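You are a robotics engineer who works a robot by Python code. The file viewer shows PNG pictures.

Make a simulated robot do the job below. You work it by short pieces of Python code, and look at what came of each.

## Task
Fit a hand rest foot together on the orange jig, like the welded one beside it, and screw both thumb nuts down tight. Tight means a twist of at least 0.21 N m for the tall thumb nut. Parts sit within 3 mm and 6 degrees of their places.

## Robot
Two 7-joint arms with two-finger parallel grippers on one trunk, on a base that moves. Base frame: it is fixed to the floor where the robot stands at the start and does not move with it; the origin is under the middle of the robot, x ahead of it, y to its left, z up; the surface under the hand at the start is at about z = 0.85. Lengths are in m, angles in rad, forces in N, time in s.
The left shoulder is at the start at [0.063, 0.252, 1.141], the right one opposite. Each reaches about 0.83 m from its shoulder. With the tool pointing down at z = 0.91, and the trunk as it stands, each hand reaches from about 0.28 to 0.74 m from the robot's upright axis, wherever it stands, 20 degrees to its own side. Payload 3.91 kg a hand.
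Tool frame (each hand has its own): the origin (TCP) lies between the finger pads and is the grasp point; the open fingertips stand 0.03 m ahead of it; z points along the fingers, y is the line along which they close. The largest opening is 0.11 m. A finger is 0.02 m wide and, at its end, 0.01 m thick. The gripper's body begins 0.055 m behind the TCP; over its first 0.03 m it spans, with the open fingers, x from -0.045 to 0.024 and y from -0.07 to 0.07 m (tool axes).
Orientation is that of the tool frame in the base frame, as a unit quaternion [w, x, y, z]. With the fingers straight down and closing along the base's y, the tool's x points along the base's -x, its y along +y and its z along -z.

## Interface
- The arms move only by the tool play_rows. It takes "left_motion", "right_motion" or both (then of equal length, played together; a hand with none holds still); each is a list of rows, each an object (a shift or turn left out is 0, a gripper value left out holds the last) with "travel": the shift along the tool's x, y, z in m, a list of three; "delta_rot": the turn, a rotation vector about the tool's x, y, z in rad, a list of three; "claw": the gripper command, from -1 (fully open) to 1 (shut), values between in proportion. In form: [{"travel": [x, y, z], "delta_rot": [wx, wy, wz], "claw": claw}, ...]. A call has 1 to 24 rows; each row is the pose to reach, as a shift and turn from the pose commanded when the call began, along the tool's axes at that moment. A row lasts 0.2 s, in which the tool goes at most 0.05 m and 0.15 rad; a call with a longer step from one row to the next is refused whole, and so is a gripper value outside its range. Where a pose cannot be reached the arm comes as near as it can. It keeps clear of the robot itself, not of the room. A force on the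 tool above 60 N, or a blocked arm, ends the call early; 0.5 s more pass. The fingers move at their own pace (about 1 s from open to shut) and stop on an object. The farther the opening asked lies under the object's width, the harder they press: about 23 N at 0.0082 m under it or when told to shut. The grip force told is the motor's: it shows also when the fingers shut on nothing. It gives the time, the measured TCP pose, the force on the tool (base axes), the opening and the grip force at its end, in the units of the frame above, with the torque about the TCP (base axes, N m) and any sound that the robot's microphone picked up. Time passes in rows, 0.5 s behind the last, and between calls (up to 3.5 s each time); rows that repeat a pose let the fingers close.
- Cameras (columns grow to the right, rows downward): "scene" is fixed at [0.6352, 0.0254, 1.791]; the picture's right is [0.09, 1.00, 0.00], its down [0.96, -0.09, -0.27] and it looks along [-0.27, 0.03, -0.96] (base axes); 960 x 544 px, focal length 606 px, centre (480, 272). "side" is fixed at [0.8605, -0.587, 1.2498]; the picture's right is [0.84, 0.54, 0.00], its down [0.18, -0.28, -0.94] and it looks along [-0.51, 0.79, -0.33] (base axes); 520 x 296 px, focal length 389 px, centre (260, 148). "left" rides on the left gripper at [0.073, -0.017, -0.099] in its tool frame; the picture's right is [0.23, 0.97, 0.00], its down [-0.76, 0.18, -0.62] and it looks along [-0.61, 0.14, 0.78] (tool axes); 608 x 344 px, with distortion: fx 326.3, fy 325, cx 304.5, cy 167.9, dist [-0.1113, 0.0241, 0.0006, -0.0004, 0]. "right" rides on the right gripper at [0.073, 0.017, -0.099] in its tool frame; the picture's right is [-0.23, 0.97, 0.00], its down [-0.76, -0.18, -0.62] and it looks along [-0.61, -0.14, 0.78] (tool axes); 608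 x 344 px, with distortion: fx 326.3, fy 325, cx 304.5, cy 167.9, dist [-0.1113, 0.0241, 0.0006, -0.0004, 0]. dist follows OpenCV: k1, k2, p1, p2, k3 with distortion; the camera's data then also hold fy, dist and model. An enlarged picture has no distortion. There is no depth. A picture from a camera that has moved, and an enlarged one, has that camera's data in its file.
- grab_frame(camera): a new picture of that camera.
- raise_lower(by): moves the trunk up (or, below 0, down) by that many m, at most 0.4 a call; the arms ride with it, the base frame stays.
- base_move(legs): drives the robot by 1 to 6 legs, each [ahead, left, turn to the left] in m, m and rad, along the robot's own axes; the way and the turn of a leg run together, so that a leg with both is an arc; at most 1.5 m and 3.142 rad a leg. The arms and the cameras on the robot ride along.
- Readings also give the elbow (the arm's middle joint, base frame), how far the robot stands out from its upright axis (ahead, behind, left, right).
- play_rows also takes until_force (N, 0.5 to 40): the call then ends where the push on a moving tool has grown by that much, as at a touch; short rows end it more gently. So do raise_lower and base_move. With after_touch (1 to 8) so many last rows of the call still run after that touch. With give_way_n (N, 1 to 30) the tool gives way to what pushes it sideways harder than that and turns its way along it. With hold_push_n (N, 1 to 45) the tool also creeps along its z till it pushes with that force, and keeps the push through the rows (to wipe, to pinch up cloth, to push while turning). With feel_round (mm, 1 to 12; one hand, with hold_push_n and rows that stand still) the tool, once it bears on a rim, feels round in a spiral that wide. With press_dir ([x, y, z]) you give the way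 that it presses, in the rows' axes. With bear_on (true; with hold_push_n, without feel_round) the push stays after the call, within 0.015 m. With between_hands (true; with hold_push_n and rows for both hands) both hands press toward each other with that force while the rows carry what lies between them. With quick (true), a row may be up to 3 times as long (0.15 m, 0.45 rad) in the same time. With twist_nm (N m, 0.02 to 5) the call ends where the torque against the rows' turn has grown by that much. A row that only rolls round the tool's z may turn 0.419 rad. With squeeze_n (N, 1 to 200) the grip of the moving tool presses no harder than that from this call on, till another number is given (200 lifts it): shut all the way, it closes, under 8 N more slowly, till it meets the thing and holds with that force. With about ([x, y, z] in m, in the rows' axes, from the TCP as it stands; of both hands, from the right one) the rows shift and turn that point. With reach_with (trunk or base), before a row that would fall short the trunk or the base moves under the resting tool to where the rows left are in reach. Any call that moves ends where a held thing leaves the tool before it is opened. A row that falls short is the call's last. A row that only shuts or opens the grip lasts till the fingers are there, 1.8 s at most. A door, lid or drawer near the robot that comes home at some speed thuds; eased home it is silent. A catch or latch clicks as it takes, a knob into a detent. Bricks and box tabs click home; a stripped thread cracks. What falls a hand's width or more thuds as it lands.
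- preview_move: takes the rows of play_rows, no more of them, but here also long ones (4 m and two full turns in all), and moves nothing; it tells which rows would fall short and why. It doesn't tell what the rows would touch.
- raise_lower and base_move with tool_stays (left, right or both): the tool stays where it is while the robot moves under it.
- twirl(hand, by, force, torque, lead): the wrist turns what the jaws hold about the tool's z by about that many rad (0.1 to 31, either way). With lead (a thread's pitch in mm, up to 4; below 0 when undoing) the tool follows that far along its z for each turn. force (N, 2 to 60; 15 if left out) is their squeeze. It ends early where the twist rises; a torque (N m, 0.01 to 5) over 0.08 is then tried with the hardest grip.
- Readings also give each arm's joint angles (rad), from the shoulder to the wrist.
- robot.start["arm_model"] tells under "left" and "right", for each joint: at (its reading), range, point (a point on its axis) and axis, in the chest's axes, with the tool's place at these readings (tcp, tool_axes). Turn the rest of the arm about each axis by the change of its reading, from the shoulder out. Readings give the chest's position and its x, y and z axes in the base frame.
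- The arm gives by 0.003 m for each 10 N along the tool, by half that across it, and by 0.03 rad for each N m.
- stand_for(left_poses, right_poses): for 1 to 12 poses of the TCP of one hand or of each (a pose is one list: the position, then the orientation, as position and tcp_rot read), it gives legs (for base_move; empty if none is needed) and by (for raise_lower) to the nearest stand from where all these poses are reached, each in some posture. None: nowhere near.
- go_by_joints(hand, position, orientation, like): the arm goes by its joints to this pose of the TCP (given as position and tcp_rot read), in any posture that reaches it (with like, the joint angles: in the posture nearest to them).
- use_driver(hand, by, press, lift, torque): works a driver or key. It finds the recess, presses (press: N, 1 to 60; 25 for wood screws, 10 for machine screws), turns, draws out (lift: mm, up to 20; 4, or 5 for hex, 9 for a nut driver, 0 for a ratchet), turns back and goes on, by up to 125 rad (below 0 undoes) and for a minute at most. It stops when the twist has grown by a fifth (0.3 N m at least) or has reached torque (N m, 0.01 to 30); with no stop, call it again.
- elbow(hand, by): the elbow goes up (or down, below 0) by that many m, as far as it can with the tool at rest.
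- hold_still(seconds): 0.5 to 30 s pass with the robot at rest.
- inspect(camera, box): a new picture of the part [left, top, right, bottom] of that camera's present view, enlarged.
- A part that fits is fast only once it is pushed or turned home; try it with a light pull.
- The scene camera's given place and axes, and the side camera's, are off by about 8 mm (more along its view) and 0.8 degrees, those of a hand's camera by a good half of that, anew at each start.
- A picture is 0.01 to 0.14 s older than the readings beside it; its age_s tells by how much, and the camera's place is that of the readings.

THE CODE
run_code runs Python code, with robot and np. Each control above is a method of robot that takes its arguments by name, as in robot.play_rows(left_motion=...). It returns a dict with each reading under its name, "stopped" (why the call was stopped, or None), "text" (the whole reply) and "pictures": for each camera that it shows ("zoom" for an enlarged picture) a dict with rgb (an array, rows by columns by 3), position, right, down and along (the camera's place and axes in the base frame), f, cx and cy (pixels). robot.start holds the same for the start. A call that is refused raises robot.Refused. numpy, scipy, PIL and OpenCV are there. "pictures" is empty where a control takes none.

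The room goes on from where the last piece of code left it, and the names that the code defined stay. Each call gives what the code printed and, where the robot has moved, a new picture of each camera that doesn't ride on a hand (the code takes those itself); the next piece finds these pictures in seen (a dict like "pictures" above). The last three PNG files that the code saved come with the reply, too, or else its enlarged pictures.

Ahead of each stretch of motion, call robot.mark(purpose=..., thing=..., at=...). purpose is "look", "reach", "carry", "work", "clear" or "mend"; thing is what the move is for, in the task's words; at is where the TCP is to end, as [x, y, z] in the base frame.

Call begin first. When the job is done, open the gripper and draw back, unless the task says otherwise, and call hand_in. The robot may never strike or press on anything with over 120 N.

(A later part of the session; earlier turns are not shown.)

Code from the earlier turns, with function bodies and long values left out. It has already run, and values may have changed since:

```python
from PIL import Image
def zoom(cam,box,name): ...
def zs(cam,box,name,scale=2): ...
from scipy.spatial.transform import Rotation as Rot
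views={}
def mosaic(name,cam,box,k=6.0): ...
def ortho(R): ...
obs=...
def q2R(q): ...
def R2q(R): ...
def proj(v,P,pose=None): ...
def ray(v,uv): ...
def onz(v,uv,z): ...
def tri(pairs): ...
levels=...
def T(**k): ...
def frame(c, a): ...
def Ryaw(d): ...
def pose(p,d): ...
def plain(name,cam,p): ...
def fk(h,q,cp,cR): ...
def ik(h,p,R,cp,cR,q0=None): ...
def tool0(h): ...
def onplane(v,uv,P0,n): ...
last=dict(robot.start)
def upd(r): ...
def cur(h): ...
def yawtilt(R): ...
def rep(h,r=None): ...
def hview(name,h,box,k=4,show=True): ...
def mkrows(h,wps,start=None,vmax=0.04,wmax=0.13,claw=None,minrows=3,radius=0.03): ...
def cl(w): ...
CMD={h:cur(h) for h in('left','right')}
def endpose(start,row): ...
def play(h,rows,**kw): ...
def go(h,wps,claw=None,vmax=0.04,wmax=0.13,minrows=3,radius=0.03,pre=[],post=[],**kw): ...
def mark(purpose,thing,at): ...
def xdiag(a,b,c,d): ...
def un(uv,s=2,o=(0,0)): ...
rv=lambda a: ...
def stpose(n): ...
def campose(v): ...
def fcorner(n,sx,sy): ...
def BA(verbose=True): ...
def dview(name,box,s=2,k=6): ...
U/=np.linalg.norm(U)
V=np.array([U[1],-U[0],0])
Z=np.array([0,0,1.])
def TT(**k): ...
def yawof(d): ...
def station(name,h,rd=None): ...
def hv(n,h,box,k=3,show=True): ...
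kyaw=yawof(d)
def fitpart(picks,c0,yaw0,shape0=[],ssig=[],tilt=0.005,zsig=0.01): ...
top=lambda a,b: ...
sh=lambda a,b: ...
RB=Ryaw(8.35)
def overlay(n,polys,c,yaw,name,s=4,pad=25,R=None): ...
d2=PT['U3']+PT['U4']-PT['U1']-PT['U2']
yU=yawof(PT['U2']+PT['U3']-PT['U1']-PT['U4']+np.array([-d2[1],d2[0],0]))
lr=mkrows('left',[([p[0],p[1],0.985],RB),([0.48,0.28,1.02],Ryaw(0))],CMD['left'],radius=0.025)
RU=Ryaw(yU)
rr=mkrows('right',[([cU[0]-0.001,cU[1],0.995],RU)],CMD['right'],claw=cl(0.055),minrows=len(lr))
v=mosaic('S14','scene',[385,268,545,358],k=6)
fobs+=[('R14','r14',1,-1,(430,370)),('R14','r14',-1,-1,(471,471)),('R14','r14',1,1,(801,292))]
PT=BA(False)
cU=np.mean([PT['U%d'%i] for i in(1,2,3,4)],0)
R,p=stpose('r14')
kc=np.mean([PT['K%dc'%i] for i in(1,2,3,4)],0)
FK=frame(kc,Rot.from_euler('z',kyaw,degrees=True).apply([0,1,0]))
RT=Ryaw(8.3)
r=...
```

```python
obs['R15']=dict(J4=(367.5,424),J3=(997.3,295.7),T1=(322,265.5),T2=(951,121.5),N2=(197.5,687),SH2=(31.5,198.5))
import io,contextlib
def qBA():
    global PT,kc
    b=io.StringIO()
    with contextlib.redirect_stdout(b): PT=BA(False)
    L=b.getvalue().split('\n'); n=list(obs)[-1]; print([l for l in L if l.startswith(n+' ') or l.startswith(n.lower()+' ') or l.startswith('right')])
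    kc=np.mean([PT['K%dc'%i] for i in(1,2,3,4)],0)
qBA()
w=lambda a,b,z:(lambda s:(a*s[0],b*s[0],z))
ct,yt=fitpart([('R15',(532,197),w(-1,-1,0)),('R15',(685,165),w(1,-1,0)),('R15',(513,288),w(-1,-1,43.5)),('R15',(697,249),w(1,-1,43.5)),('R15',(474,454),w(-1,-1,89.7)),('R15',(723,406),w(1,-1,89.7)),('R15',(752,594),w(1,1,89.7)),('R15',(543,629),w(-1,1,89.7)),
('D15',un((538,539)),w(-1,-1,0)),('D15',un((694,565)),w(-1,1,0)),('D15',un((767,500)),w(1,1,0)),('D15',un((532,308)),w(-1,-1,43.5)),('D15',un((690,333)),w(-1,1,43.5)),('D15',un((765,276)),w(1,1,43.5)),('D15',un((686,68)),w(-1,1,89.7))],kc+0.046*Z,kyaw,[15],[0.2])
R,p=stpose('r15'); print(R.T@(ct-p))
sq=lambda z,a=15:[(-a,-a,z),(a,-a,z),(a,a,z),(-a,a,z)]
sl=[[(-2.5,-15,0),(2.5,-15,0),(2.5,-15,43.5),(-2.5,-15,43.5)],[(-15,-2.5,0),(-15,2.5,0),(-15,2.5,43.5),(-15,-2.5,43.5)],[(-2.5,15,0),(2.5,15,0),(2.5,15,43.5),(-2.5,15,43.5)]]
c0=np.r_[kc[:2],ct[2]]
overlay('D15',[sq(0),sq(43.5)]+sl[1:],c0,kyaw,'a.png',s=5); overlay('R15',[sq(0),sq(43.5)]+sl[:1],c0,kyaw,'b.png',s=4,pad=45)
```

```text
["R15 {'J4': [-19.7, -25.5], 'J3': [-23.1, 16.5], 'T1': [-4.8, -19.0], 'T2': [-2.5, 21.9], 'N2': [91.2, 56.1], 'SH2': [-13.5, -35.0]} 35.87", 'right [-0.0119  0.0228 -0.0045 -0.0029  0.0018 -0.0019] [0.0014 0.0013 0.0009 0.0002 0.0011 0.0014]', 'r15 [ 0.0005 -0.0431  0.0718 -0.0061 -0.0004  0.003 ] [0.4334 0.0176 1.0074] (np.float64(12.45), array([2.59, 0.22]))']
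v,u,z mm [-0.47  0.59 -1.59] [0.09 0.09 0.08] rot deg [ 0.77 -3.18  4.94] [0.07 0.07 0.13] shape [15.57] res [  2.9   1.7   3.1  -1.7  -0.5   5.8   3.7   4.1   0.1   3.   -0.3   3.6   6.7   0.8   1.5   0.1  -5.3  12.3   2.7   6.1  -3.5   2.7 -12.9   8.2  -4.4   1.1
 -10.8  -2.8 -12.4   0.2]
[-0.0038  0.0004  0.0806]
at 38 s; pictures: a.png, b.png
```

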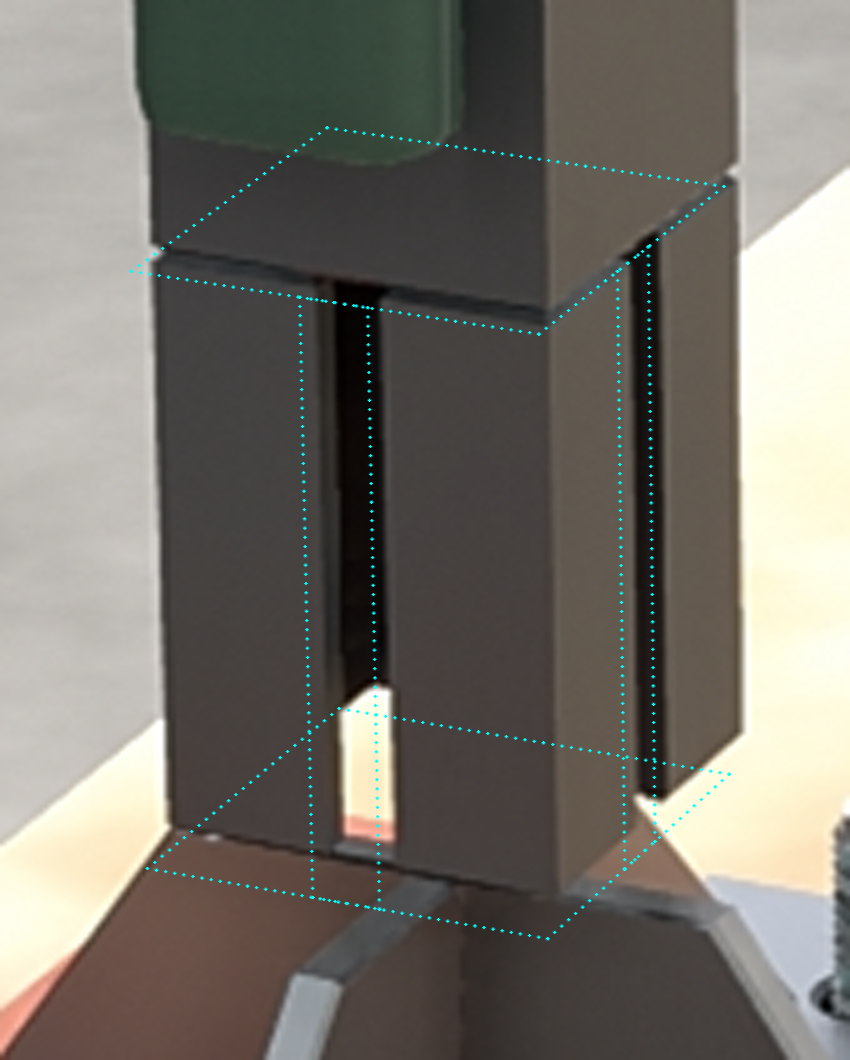

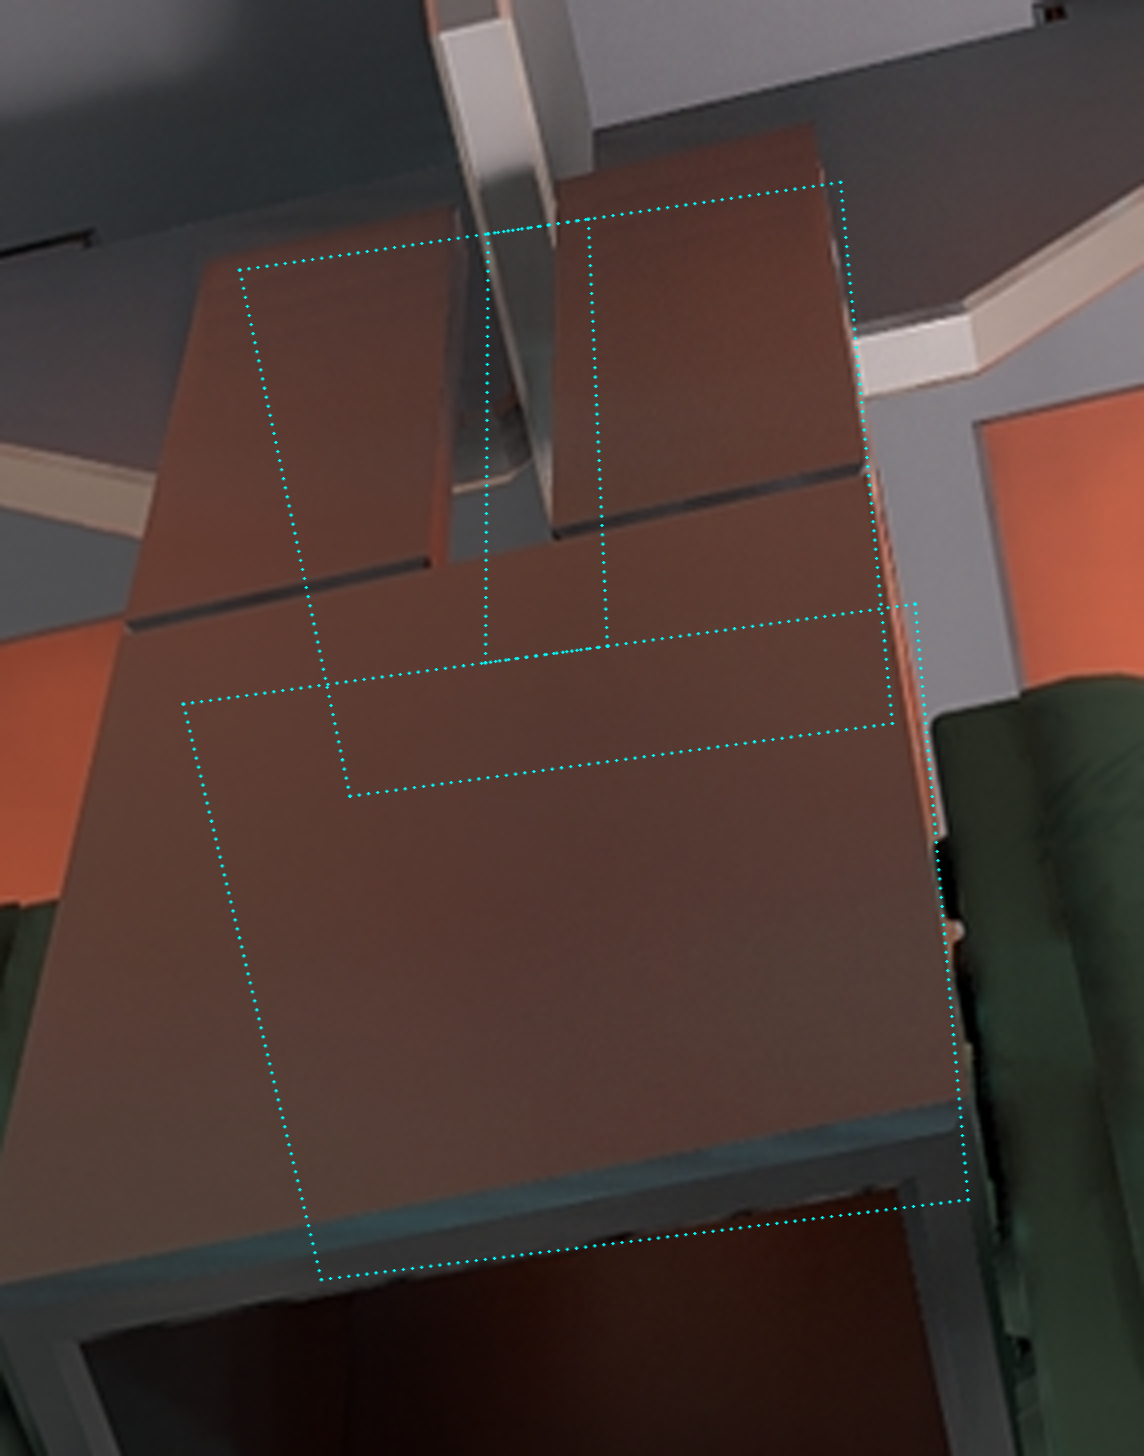

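```python
obs['R15']['N1']=obs['R15'].pop('N2'); qBA(); qBA()
tp=[('R15',(532,197),w(-1,-1,0)),('R15',(685,165),w(1,-1,0)),('R15',(513,288),w(-1,-1,44)),('R15',(697,249),w(1,-1,44)),('R15',(474,454),w(-1,-1,89.7)),('R15',(723,406),w(1,-1,89.7)),('R15',(752,594),w(1,1,89.7)),('R15',(543,629),w(-1,1,89.7)),
('D15',un((538,539)),w(-1,-1,0)),('D15',un((694,565)),w(-1,1,0)),('D15',un((767,500)),w(1,1,0)),('D15',un((532,308)),w(-1,-1,44)),('D15',un((690,333)),w(-1,1,44)),('D15',un((765,276)),w(1,1,44)),('D15',un((686,68)),w(-1,1,89.7))]
ct,yt=fitpart(tp,kc+0.046*Z,kyaw,[15],[0.2])
R,p=stpose('r15'); print(R.T@(ct-p))
c0=np.r_[kc[:2],ct[2]]
overlay('D15',[sq(0),sq(44)]+sl[1:],c0,kyaw,'a.png',s=5); overlay('R15',[sq(0)]+sl[:1],c0,kyaw,'b.png',s=4,pad=45)
```

```text
['R15 {} 0.17', 'right [ 0.004   0.0019 -0.0018  0.0004  0.0004  0.0035] [0.0014 0.0013 0.001  0.0002 0.0011 0.0014]', 'r15 [-0.0007  0.0003  0.0002  0.0001 -0.0003  0.0001] [0.4395 0.0178 1.0045] (np.float64(8.35), array([0.11, 0.05]))']
['R15 {} 0.17', 'right [ 0.004   0.0019 -0.0018  0.0004  0.0004  0.0035] [0.0014 0.0013 0.001  0.0002 0.0011 0.0014]', 'r15 [-0.0007  0.0003  0.0002  0.0001 -0.0003  0.0001] [0.4395 0.0178 1.0045] (np.float64(8.35), array([0.11, 0.05]))']
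v,u,z mm [0.8  0.41 1.54] [0.09 0.09 0.09] rot deg [-0.06 -0.55 -0.6 ] [0.07 0.07 0.13] shape [14.8] res [ 2.6 -0.7 -1.  -2.3 -0.9  2.9  0.9  2.7 -0.5 -0.7 -1.   0.7  4.2  0.2 -1.3 -0.6  0.2  2.  -0.8  2.9 -0.2  3.3 -1.  -1.4 -1.6 -1.5 -1.2 -2.  -2.7  1. ]
[-0.0007 -0.0001  0.0827]
at 38 s; pictures: a.png, b.png
```

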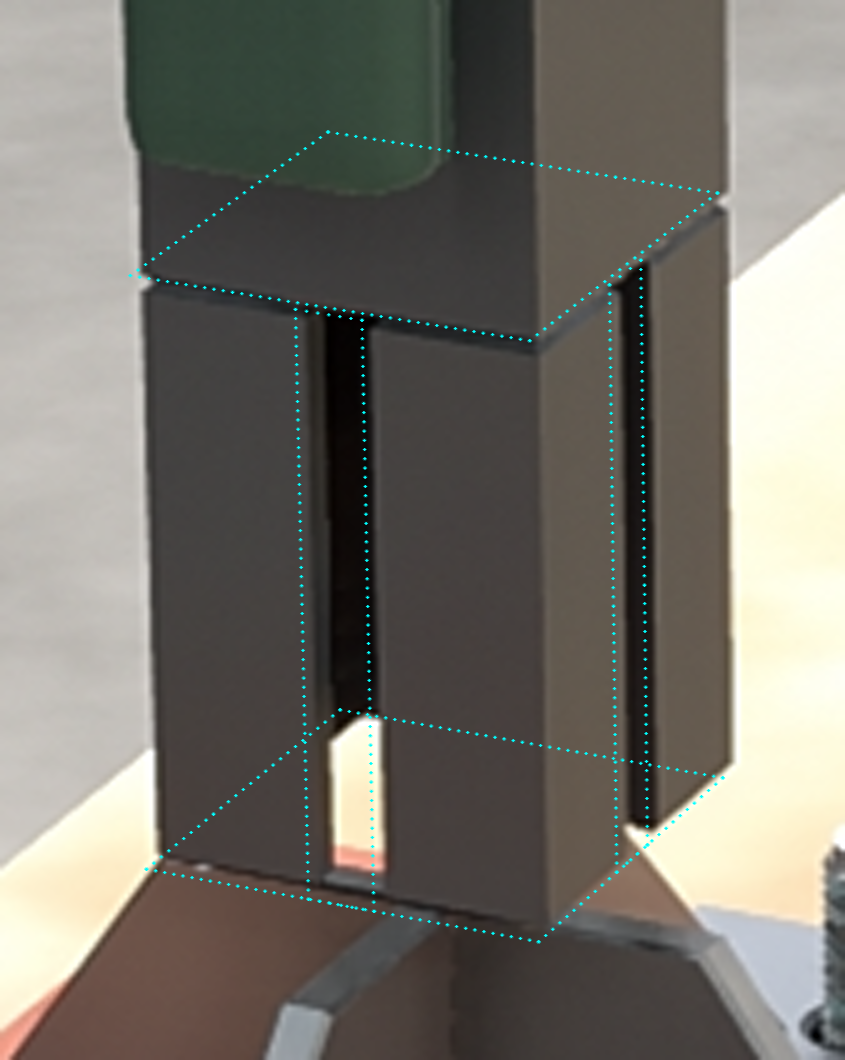

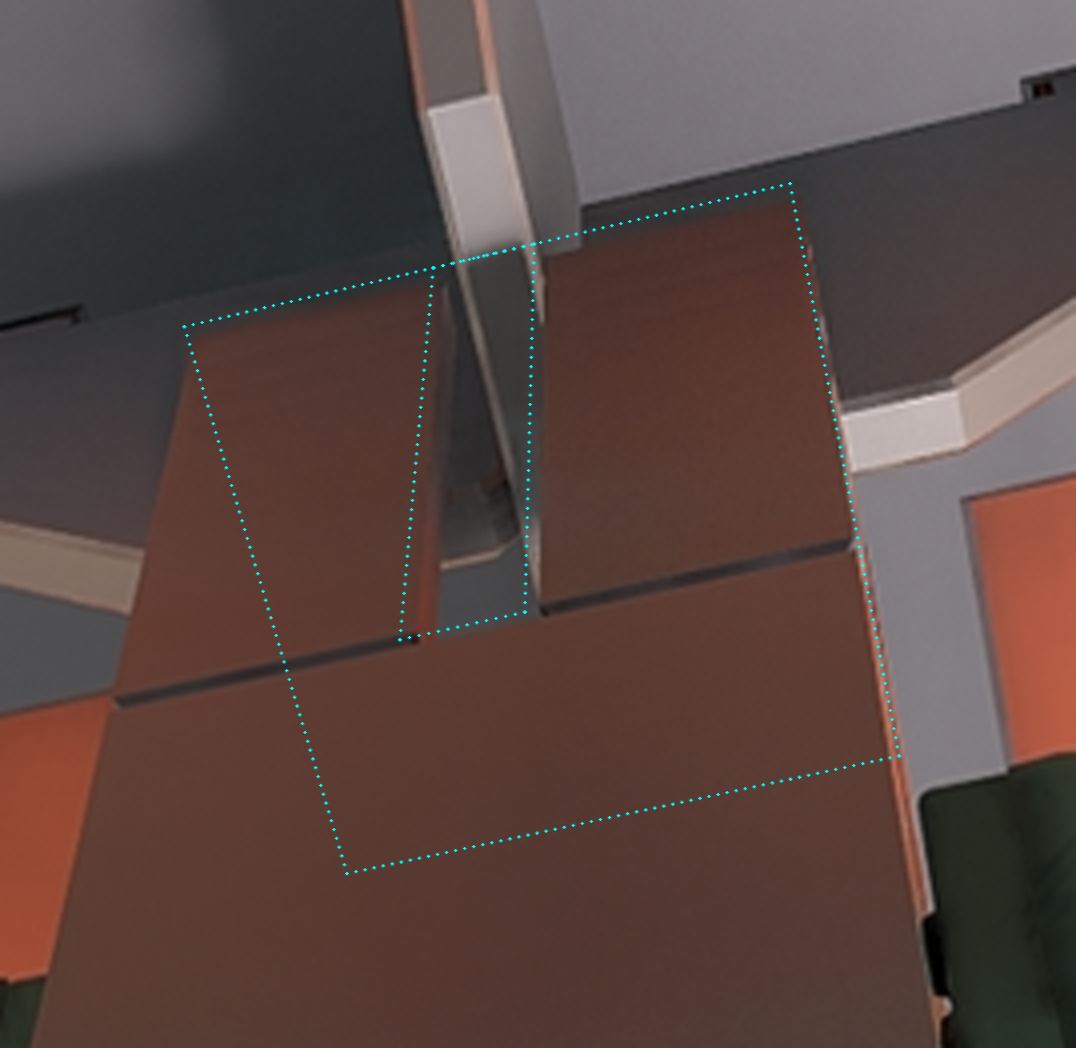

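```python
w=lambda a,b,i:(lambda s:(a*s[0],b*s[0],0 if i==0 else s[i]))
tp=[('R15',(532,197),w(-1,-1,0)),('R15',(685,165),w(1,-1,0)),('R15',(513,288),w(-1,-1,1)),('R15',(697,249),w(1,-1,1)),('R15',(474,454),w(-1,-1,2)),('R15',(723,406),w(1,-1,2)),
('D15',un((538,539)),w(-1,-1,0)),('D15',un((694,565)),w(-1,1,0)),('D15',un((767,500)),w(1,1,0)),('D15',un((532,308)),w(-1,-1,1)),('D15',un((690,333)),w(-1,1,1)),('D15',un((765,276)),w(1,1,1)),('D15',un((686,68)),w(-1,1,2))]
ct,yt=fitpart(tp,kc+0.046*Z,kyaw,[15,43,89],[0.2,2,2]); print(R.T@(ct-p))
```

```text
v,u,z mm [0.8  0.43 2.6 ] [0.09 0.1  0.16] rot deg [-0.16 -0.46 -0.32] [0.07 0.09 0.17] shape [14.9  42.15 88.64] res [ 1.4  1.3 -0.7 -1.4 -0.8  1.3  1.1 -0.1 -0.2  0.3  0.6  0.1 -0.1 -0.8 -0.4  0.1  0.1  0.4 -0.9  0.7 -0.8  0.7 -0.7  0.1 -1.6  1. ]
[-0.0007 -0.0001  0.0816]
at 38 s; pictures: none, as the robot has not moved
```

```python
p=CMD['right'][0]-0.00065*V-0.00045*U
r=go('right',[(p-0.002*Z,RT),(p-0.0503*Z,RT)],until_force=7,radius=0.001,vmax=0.005)
dview('D16',[192,150,300,240]);
```

```text
t 40.8 stop stopped in row 12 (right hand): the force on the tool changed by as much as was asked; the commanded pose now lies on the row's line, as far along as the tool got right [0.4383, 0.0173, 0.9569] (np.float64(8.38), array([0.1 , 0.24])) F [-0.2, -0.5, 0.7] T [-0.01, 0.03, -0.05] open 0.0297 22.8 {"right joints allow a turn about the tool's z of": [4.363, -1.571], 'stopped in row 12 (right hand)': "the force on the tool changed by as much as was asked; the commanded pose now lies on the row's line, as far along as the tool got"}
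  read-cmd [-0.8  0.6  3.2] [ 0.24 -0.1   0.08] fk-cmd [-0.4  0.2  4.3] [ 0.16 -0.11  0.03] chest [0.164, -0.0005, 1.1475]
at 41 s; pictures: scene, side, D16.png
```

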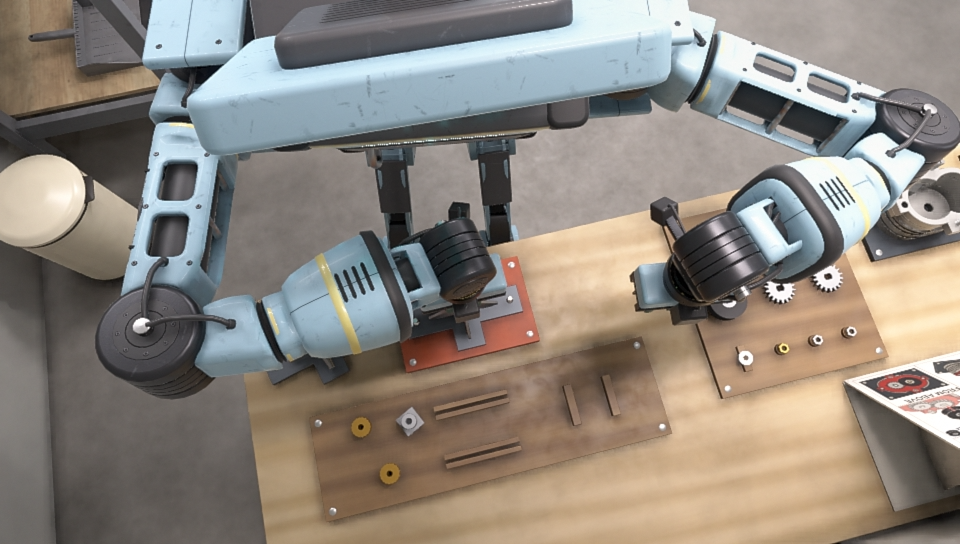

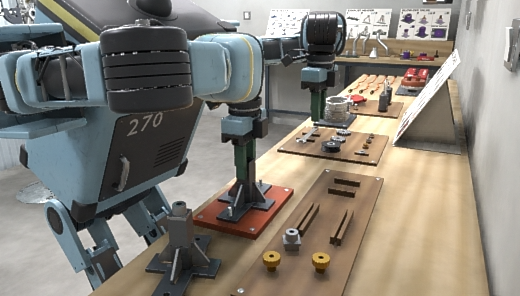

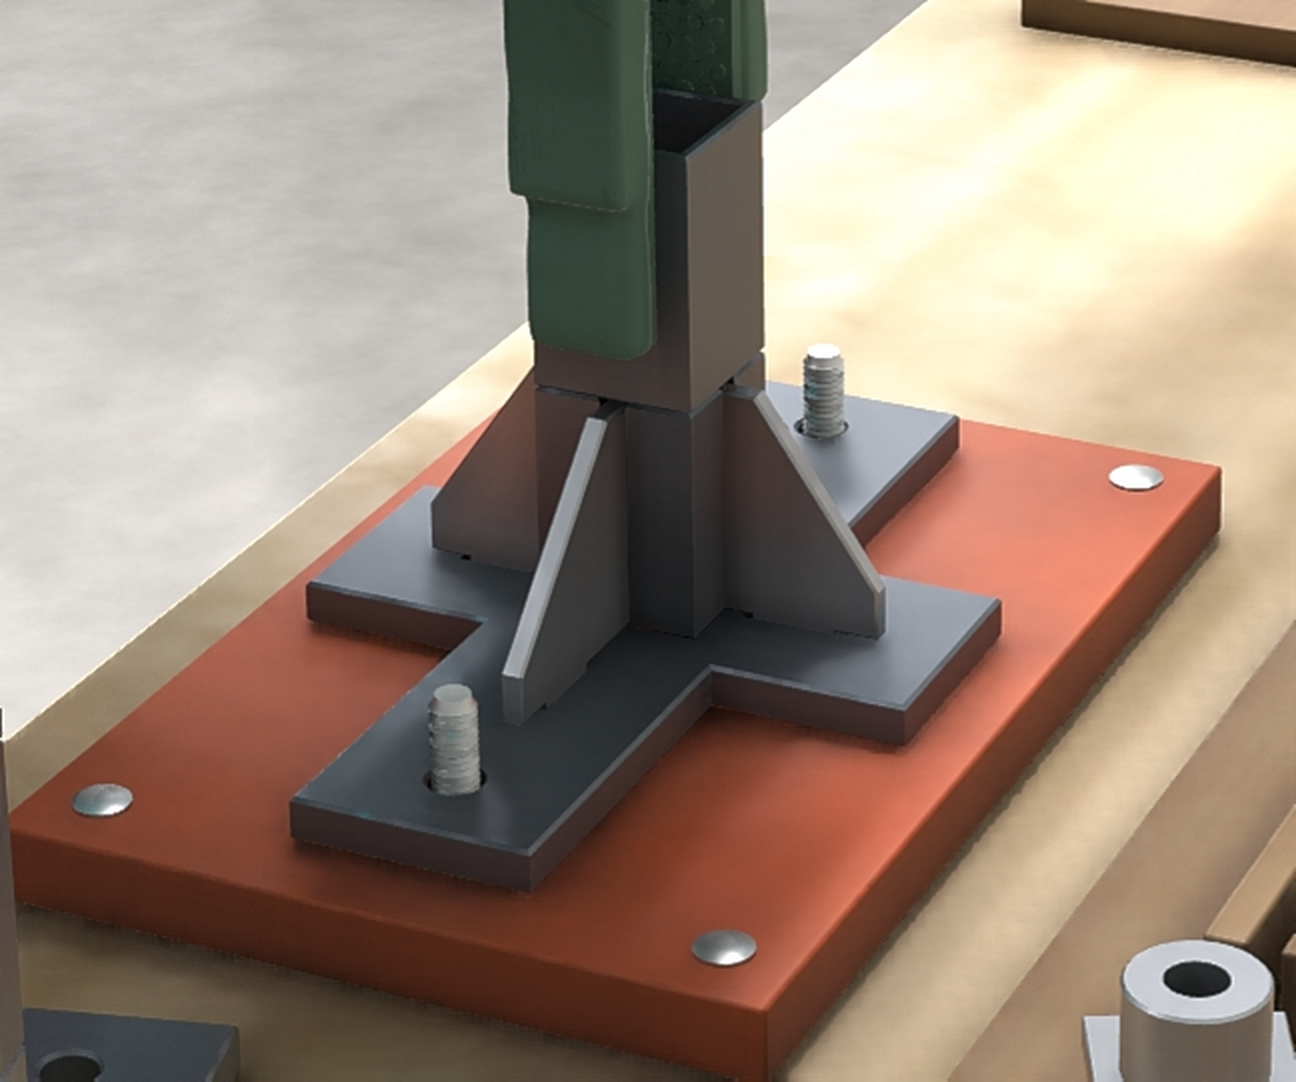

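```python
p_,d_=ray(views['D16'],un((688,156))); q=kc-0.015*U+0.015*V; tt=((q-p_)[:2]@d_[:2])/(d_[:2]@d_[:2]); print('tube top over plate',(p_+tt*d_-kc)[2])
CF=[TT(S0=(809,810),R0=(1021,512),L0=(140,257),L12=(323,561),L7=(502,530)),TT(S0=(872,889),R0=(1071,557),L0=(235,360),L12=(383,636),L7=(608,511)),TT(S0=(791,956),L0=(156,396),R14=(1074,107),R1=(597,304)),TT(S0=(729,876),R0=(960,561),L0=(58,301),L12=(228,579))]
cC=np.mean(CF,0); d2=CF[1]+CF[2]-CF[0]-CF[3]; yC=yawof(CF[0]+CF[1]-CF[2]-CF[3]+np.array([-d2[1],d2[0],0])); print(np.array(CF),cC,yC,PT['C'])
CMD['right']=(np.array([0.4388,0.017,0.9568]),RT)
mark('clear','square tube of the foot',[0.439,0.017,1.015])
r=play('right',[{'claw':cl(0.044)}])
g=np.r_[PT['C'][:2],cC[2]+0.0015+0.028]
mark('reach','cap of the foot',g)
p=CMD['right'][0]
r=go('right',[([p[0],p[1],1.02],RT),([g[0]-0.03,g[1]+0.017,1.005],RT),([g[0],g[1],0.96],RT),(g,RT)],radius=0.02)
hv('R17','right',[180,0,440,220],k=4)
dview('D17',[250,200,337,270]);
v=mosaic('S17','scene',[385,258,545,348],k=6); Image.fromarray(v['rgb']).resize((v['rgb'].shape[1]*2,v['rgb'].shape[0]*2),Image.LANCZOS).save('S17.png')
```

```text
tube top over plate 0.09081295355042451
  resid 1.9 {'S0': (809, 810), 'R0': (1021, 512), 'L0': (140, 257), 'L12': (323, 561), 'L7': (502, 530)}
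  resid 1.6 {'S0': (872, 889), 'R0': (1071, 557), 'L0': (235, 360), 'L12': (383, 636), 'L7': (608, 511)}
  resid 2.5 {'S0': (729, 876), 'R0': (960, 561), 'L0': (58, 301), 'L12': (228, 579)}
[[ 0.5769 -0.0709  0.8789]
 [ 0.601  -0.0536  0.8795]
 [ 0.6177 -0.0785  0.8794]
 [ 0.5937 -0.0953  0.8792]] [ 0.5973 -0.0746  0.8792] 34.750275980661776 [ 0.5971 -0.0746  0.8946]
t 41.3 stop None right [0.4382, 0.0174, 0.9568] (np.float64(8.49), array([0.1 , 0.24])) F [0.3, 0.9, 0.3] T [0.0, 0.01, 0.0] open 0.0436 0.0 {'left_mean force': [0.0, 0.3, -0.01], 'right_mean force': [0.08, 0.1, -0.27], "right joints allow a turn about the tool's z of": [4.363, -1.571]}
  read-cmd [-0.6  0.4  0. ] [ 0.24 -0.1   0.19] fk-cmd [-0.1 -0.   1.2] [ 0.16 -0.11  0.03] chest [0.1641, -0.0005, 1.1475]
t 43.7 stop None right [0.5965, -0.0749, 0.9077] (np.float64(8.49), array([-0.01,  0.11])) F [0.4, 0.5, 0.4] T [-0.02, -0.02, 0.02] open 0.0436 0.1 {"right joints allow a turn about the tool's z of": [4.887, -1.047]}
  read-cmd [-0.6 -0.3 -1. ] [0.11 0.01 0.19] fk-cmd [-1.1 -0.8 -0.9] [ 0.05 -0.04  0.17] chest [0.1631, -0.0009, 1.1485]
R17 (892, 1081, 3) cam in tool [ 0.0731  0.0181 -0.1003] [-0.0102 -0.0387  0.0909]
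at 44 s; pictures: scene, side, R17.png, D17.png, S17.png
```

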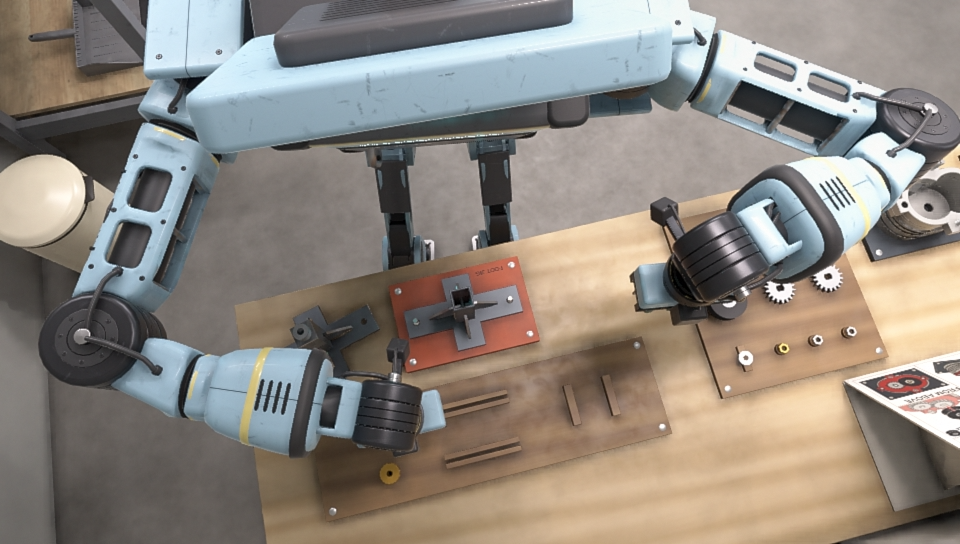

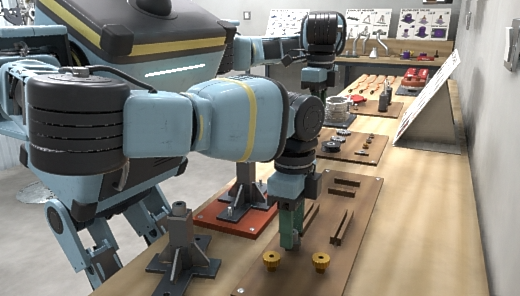

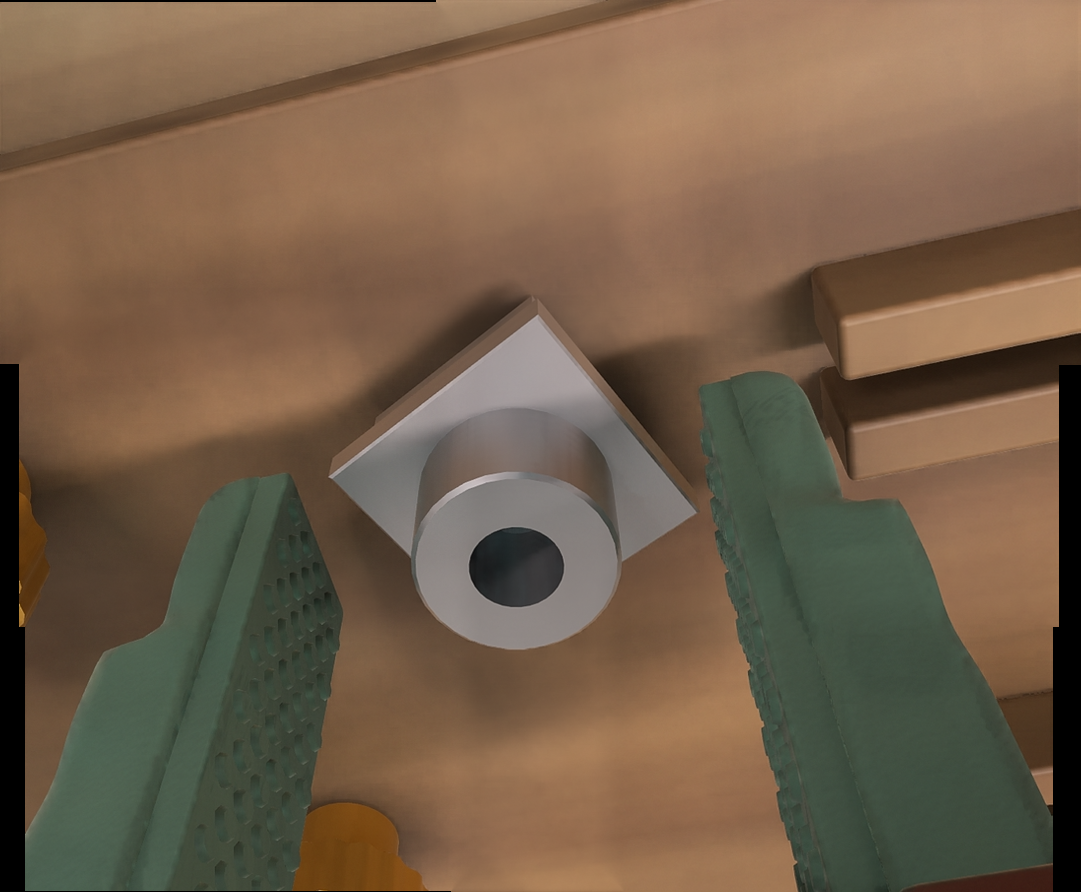

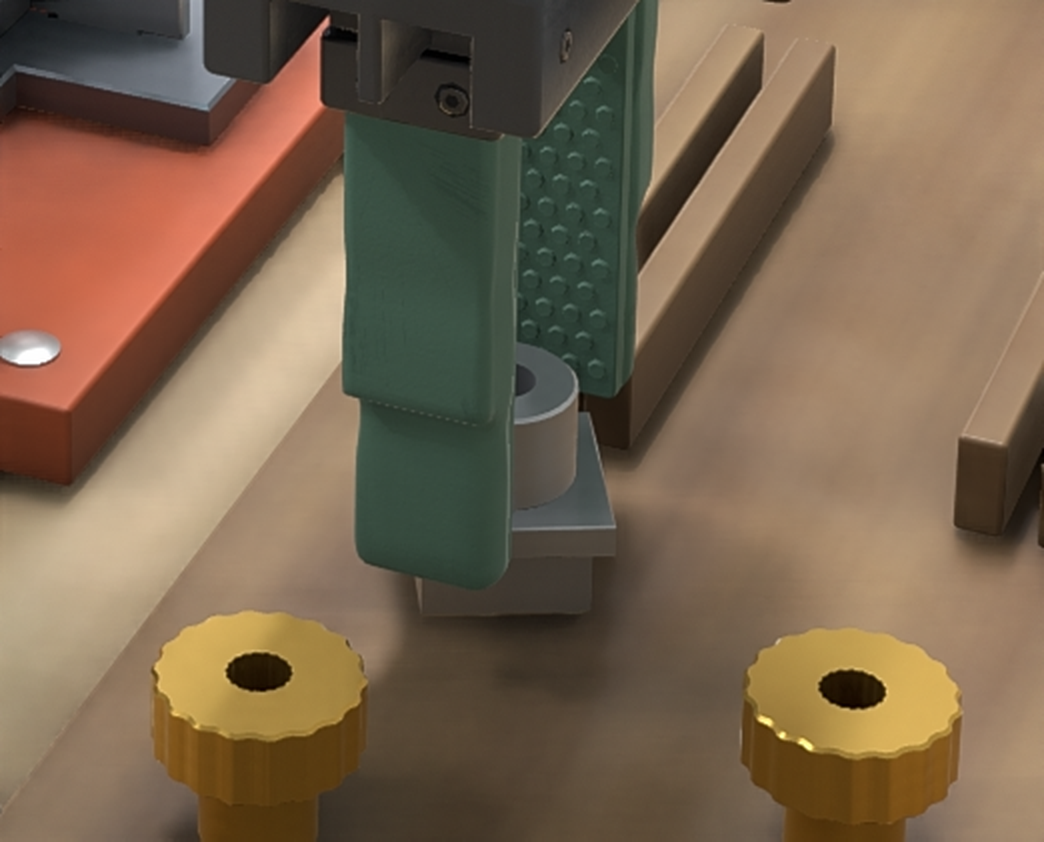

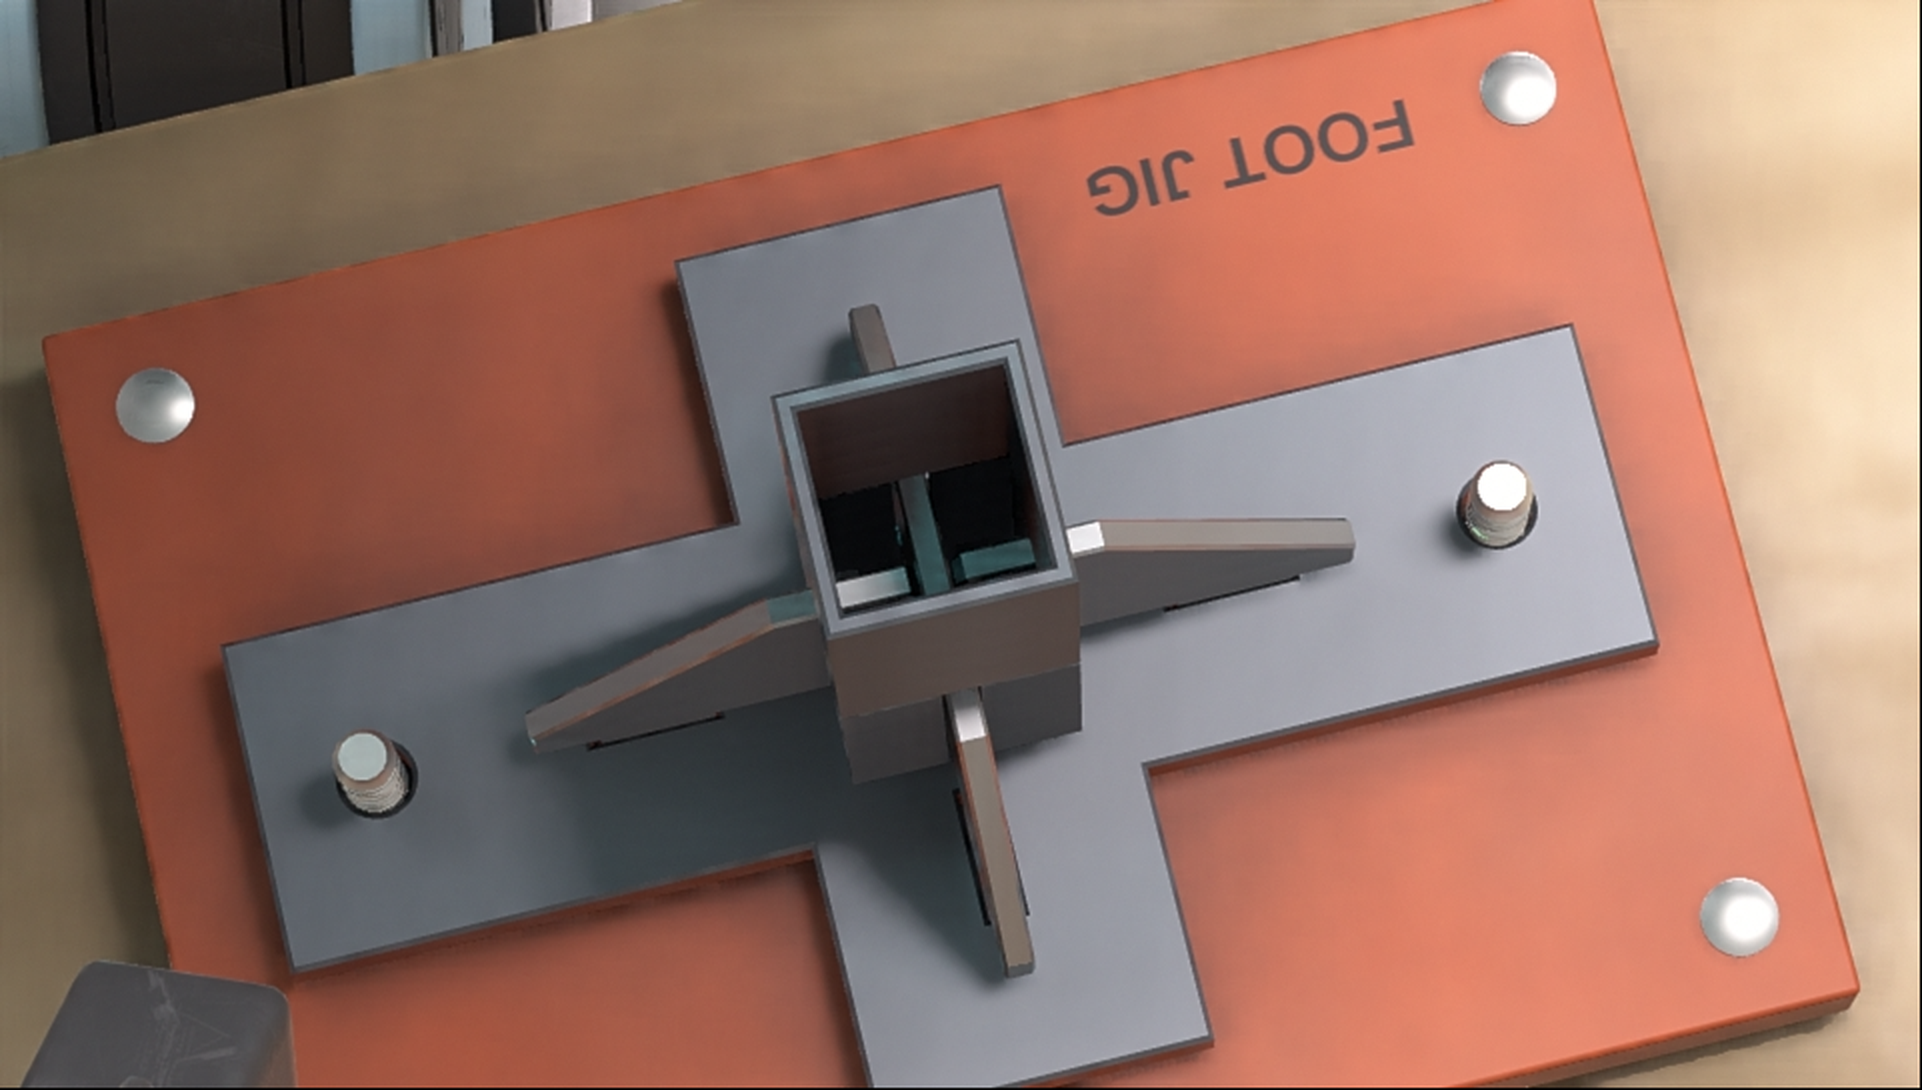

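```python
TB=[onz(views['S17'],un(uv),kc[2]+0.0897) for uv in[(771,396),(1019,339),(1079,581),(827,641)]]
tc=np.mean(TB,0); d2=TB[2]+TB[3]-TB[0]-TB[1]; ty=yawof(TB[1]+TB[2]-TB[0]-TB[3]+np.array([-d2[1],d2[0],0])); print(tc,ty,[FK(q).tolist() for q in TB])
CMD['right']=(np.array([0.5963,-0.0751,0.9079]),Ryaw(8.45))
g=np.r_[PT['C'][:2],0.909]
r=go('right',[(g,Ryaw(8.45))],minrows=1,post=[{'claw':1.0}])
RC=Ryaw(8.45+ty-yC)
if 0.019<last['right_opening']<0.0235:
    mark('carry','cap of the foot',[tc[0],tc[1],0.999])
    r=go('right',[([g[0]-0.01,g[1]+0.006,1.0],Ryaw(2)),([tc[0]+0.06,tc[1]-0.035,1.04],RC),([tc[0],tc[1],1.036],RC),([tc[0],tc[1],1.0155],RC)],radius=0.03)
    hv('R18','right',[120,0,500,220],k=3)
    dview('D18',[205,125,292,195]);
```

```text
[0.4401 0.0174 0.964 ] 8.14734561971647 [[-14.8, -14.6, 89.7], [15.0, -14.4, 89.7], [15.0, 15.5, 89.7], [-15.0, 15.5, 89.7]]
t 44.6 stop None right [0.5977, -0.0745, 0.9112] (np.float64(8.49), array([-0.01,  0.11])) F [0.3, 0.3, 0.1] T [-0.02, -0.01, -0.01] open 0.02 22.9 {"right joints allow a turn about the tool's z of": [4.887, -1.047]}
  read-cmd [0.6 0.1 2.2] [0.11 0.01 0.04] fk-cmd [-0.2 -0.1  1. ] [ 0.1  -0.21 -0.1 ] chest [0.1632, -0.0008, 1.1484]
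t 46.8 stop None right [0.4411, 0.0193, 1.0156] (np.float64(-18.3), array([-0.09,  0.13])) F [-0.3, -0.6, -0.2] T [0.0, -0.01, -0.02] open 0.02 22.8 {"right joints allow a turn about the tool's z of": [4.189, -2.094]}
  read-cmd [1.  1.9 0.1] [ 0.13  0.1  -0.15] fk-cmd [0.9 0.9 0.2] [ 0.05  0.09 -0.07] chest [0.1648, -0.0004, 1.1476]
R18 (671, 1181, 3) cam in tool [ 0.0727  0.0153 -0.0998] [-0.0469  0.0696  0.0515]
at 47 s; pictures: scene, side, R18.png, D18.png
```

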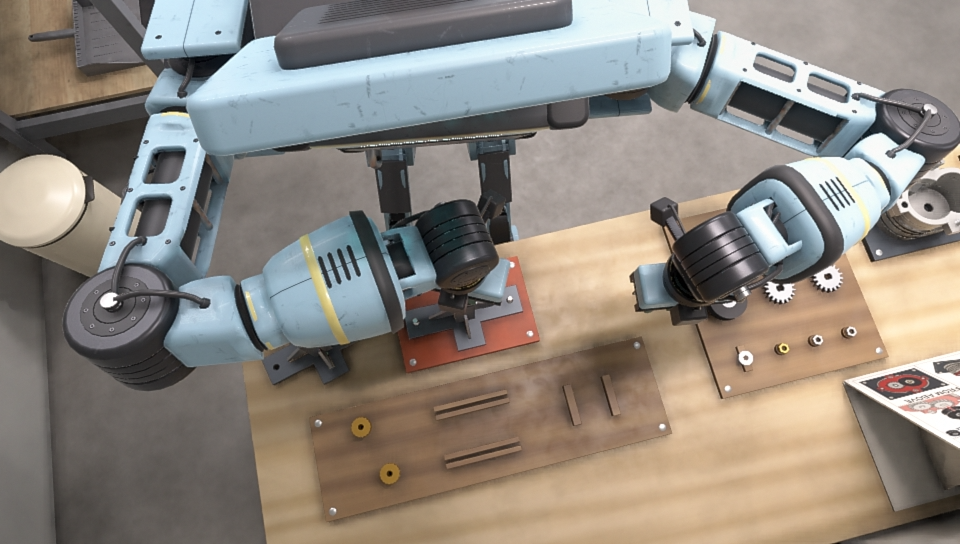

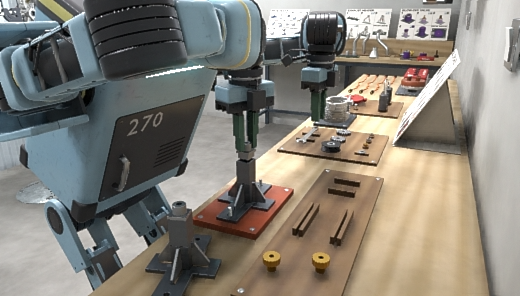

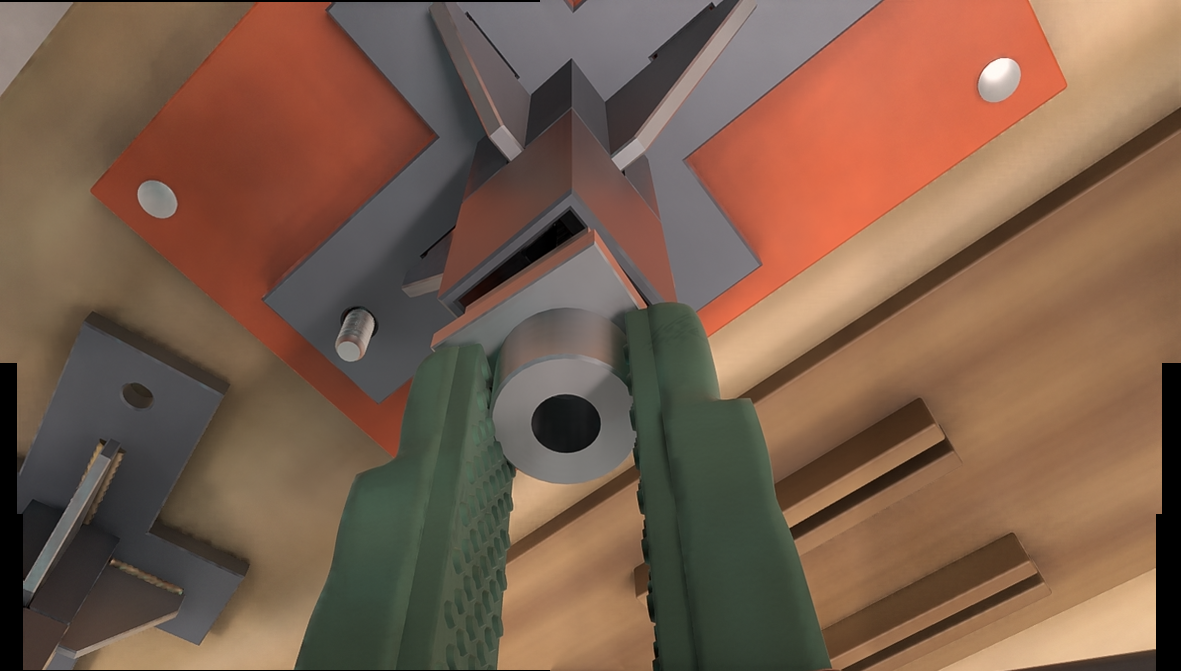

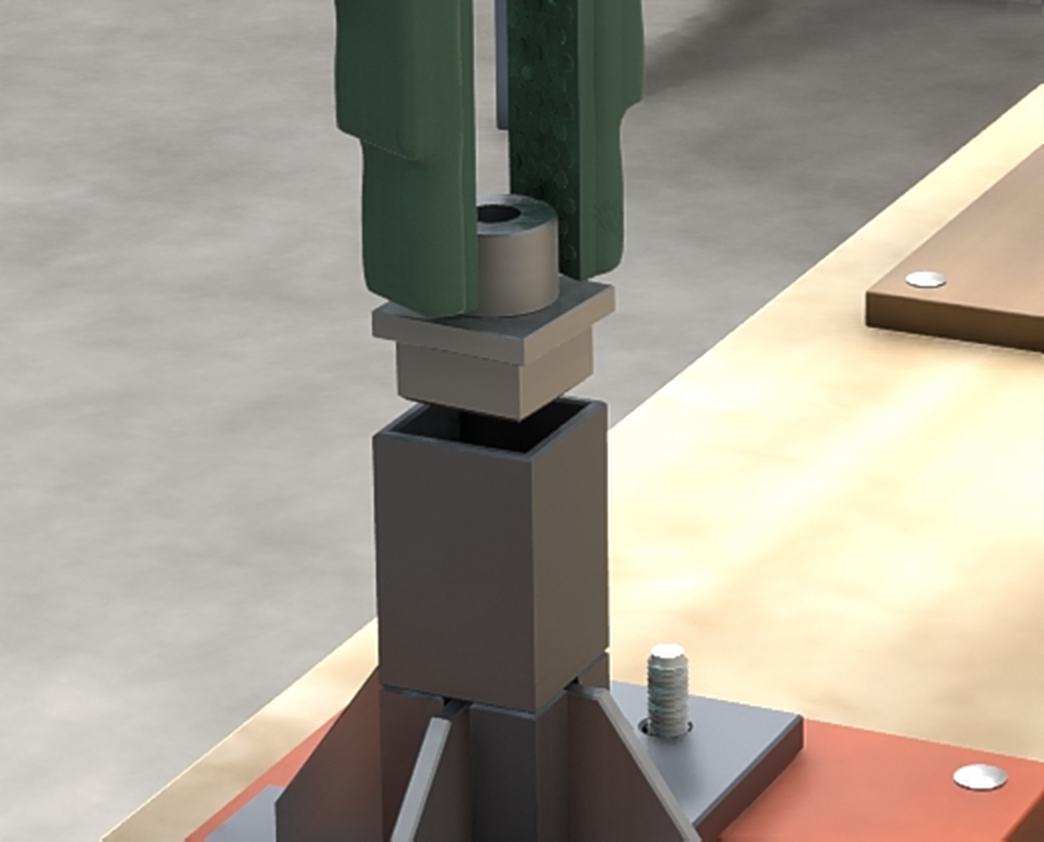

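```python
obs['R18']=dict(J1=(157.3,199.3),J3=(999.3,80),T1=(348,351.5),SH2=(137,395.5)); qBA()
w2=lambda a,b,z=0,i=0:(lambda s:(a*s[i],b*s[i],z))
tc,ty=fitpart([('S17',un((771,396)),w2(-1,-1)),('S17',un((1019,339)),w2(1,-1)),('S17',un((1079,581)),w2(1,1)),('S17',un((827,641)),w2(-1,1)),('D18',un((373,436)),w2(-1,-1)),('D18',un((531,463)),w2(-1,1)),('D18',un((607,404)),w2(1,1)),('R18',(573,191),w2(1,-1)),('R18',(437,301),w2(-1,-1))],kc+0.0895*Z,kyaw,[15],[0.2])
cc,cy_=fitpart([('R18',(565.7,423.5),(0,0,15.2)),('R18',(595,244),w2(1,-1)),('R18',(432,349),w2(-1,-1)),('D18',un((372,311)),w2(-1,-1)),('D18',un((524,338)),w2(-1,1)),('D18',un((614,285)),w2(1,1)),('D18',un((496,213.5)),(0,0,15.2)),
('D18',un((398,396)),w2(-1,-1,-17,1)),('D18',un((520,420)),w2(-1,1,-17,1)),('D18',un((593,373)),w2(1,1,-17,1))],tc+0.0215*Z,ty,[15,12.2],[0.2,0.5],tilt=0.01)
print(cc-tc,cy_-ty); R,p=stpose('r18'); print(R.T@(cc-p))
```

```text
['R18 {} 0.27', 'right [ 0.0037  0.0018 -0.0018  0.0005  0.0004  0.0035] [0.0014 0.0012 0.0009 0.0002 0.0011 0.0014]', 'r18 [-0.0013 -0.0006 -0.0002  0.0002 -0.0003  0.    ] [0.4413 0.0184 1.0157] (np.float64(-18.27), array([-0.06,  0.02]))']
v,u,z mm [ 0.62 -0.05  0.35] [0.07 0.07 0.14] rot deg [ 0.08  0.15 -0.41] [0.25 0.25 0.19] shape [14.94] res [-0.   0.4  0.3  0.5 -0.7  0.8 -0.1 -0.2  0.2 -0.4  0.5 -0.5  0.4 -0.6 -0.9 -0.7  0.1 -0.4]
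v,u,z mm [0.23 1.54 0.53] [0.08 0.1  0.09] rot deg [ 0.36 -0.07 -5.08] [0.33 0.32 0.26] shape [14.73 12.05] res [ 0.4  1.8 -0.4 -1.1 -0.2 -0.8  1.3 -1.9  0.1 -0.8 -0.3 -1.  -1.5 -1.6  0.7  1.4  0.3  1.8  0.1  2.6]
[0.     0.0016 0.022 ] -5.075850763075121
[0.0011 0.0002 0.0295]
at 47 s; pictures: none, as the robot has not moved
```

```python
dR=rv([0,0,np.radians(5.1)]); off=cc-p
p1=CMD['right'][0]-np.r_[(cc-tc)[:2],0]-np.r_[(dR@off-off)[:2],0]; RC=dR@CMD['right'][1]
r=go('right',[(p1-0.002*Z,RC),(p1-0.0187*Z,RC)],until_force=6,radius=0.001,vmax=0.004,wmax=0.08)
dview('D19',[205,125,292,195]);
```

```text
t 48.4 stop None right [0.4411, 0.0173, 1.0003] (np.float64(-13.33), array([0.01, 0.11])) F [-0.5, -0.4, 2.6] T [-0.08, 0.01, 0.03] open 0.02 23.0 {"right joints allow a turn about the tool's z of": [4.363, -1.92]}
  read-cmd [0.9 1.4 3.5] [ 0.11 -0.01 -0.27] fk-cmd [0.6 1.5 3.5] [ 0.02  0.02 -0.34] chest [0.1643, -0.0003, 1.1477]
at 48 s; pictures: scene, side, D19.png
```

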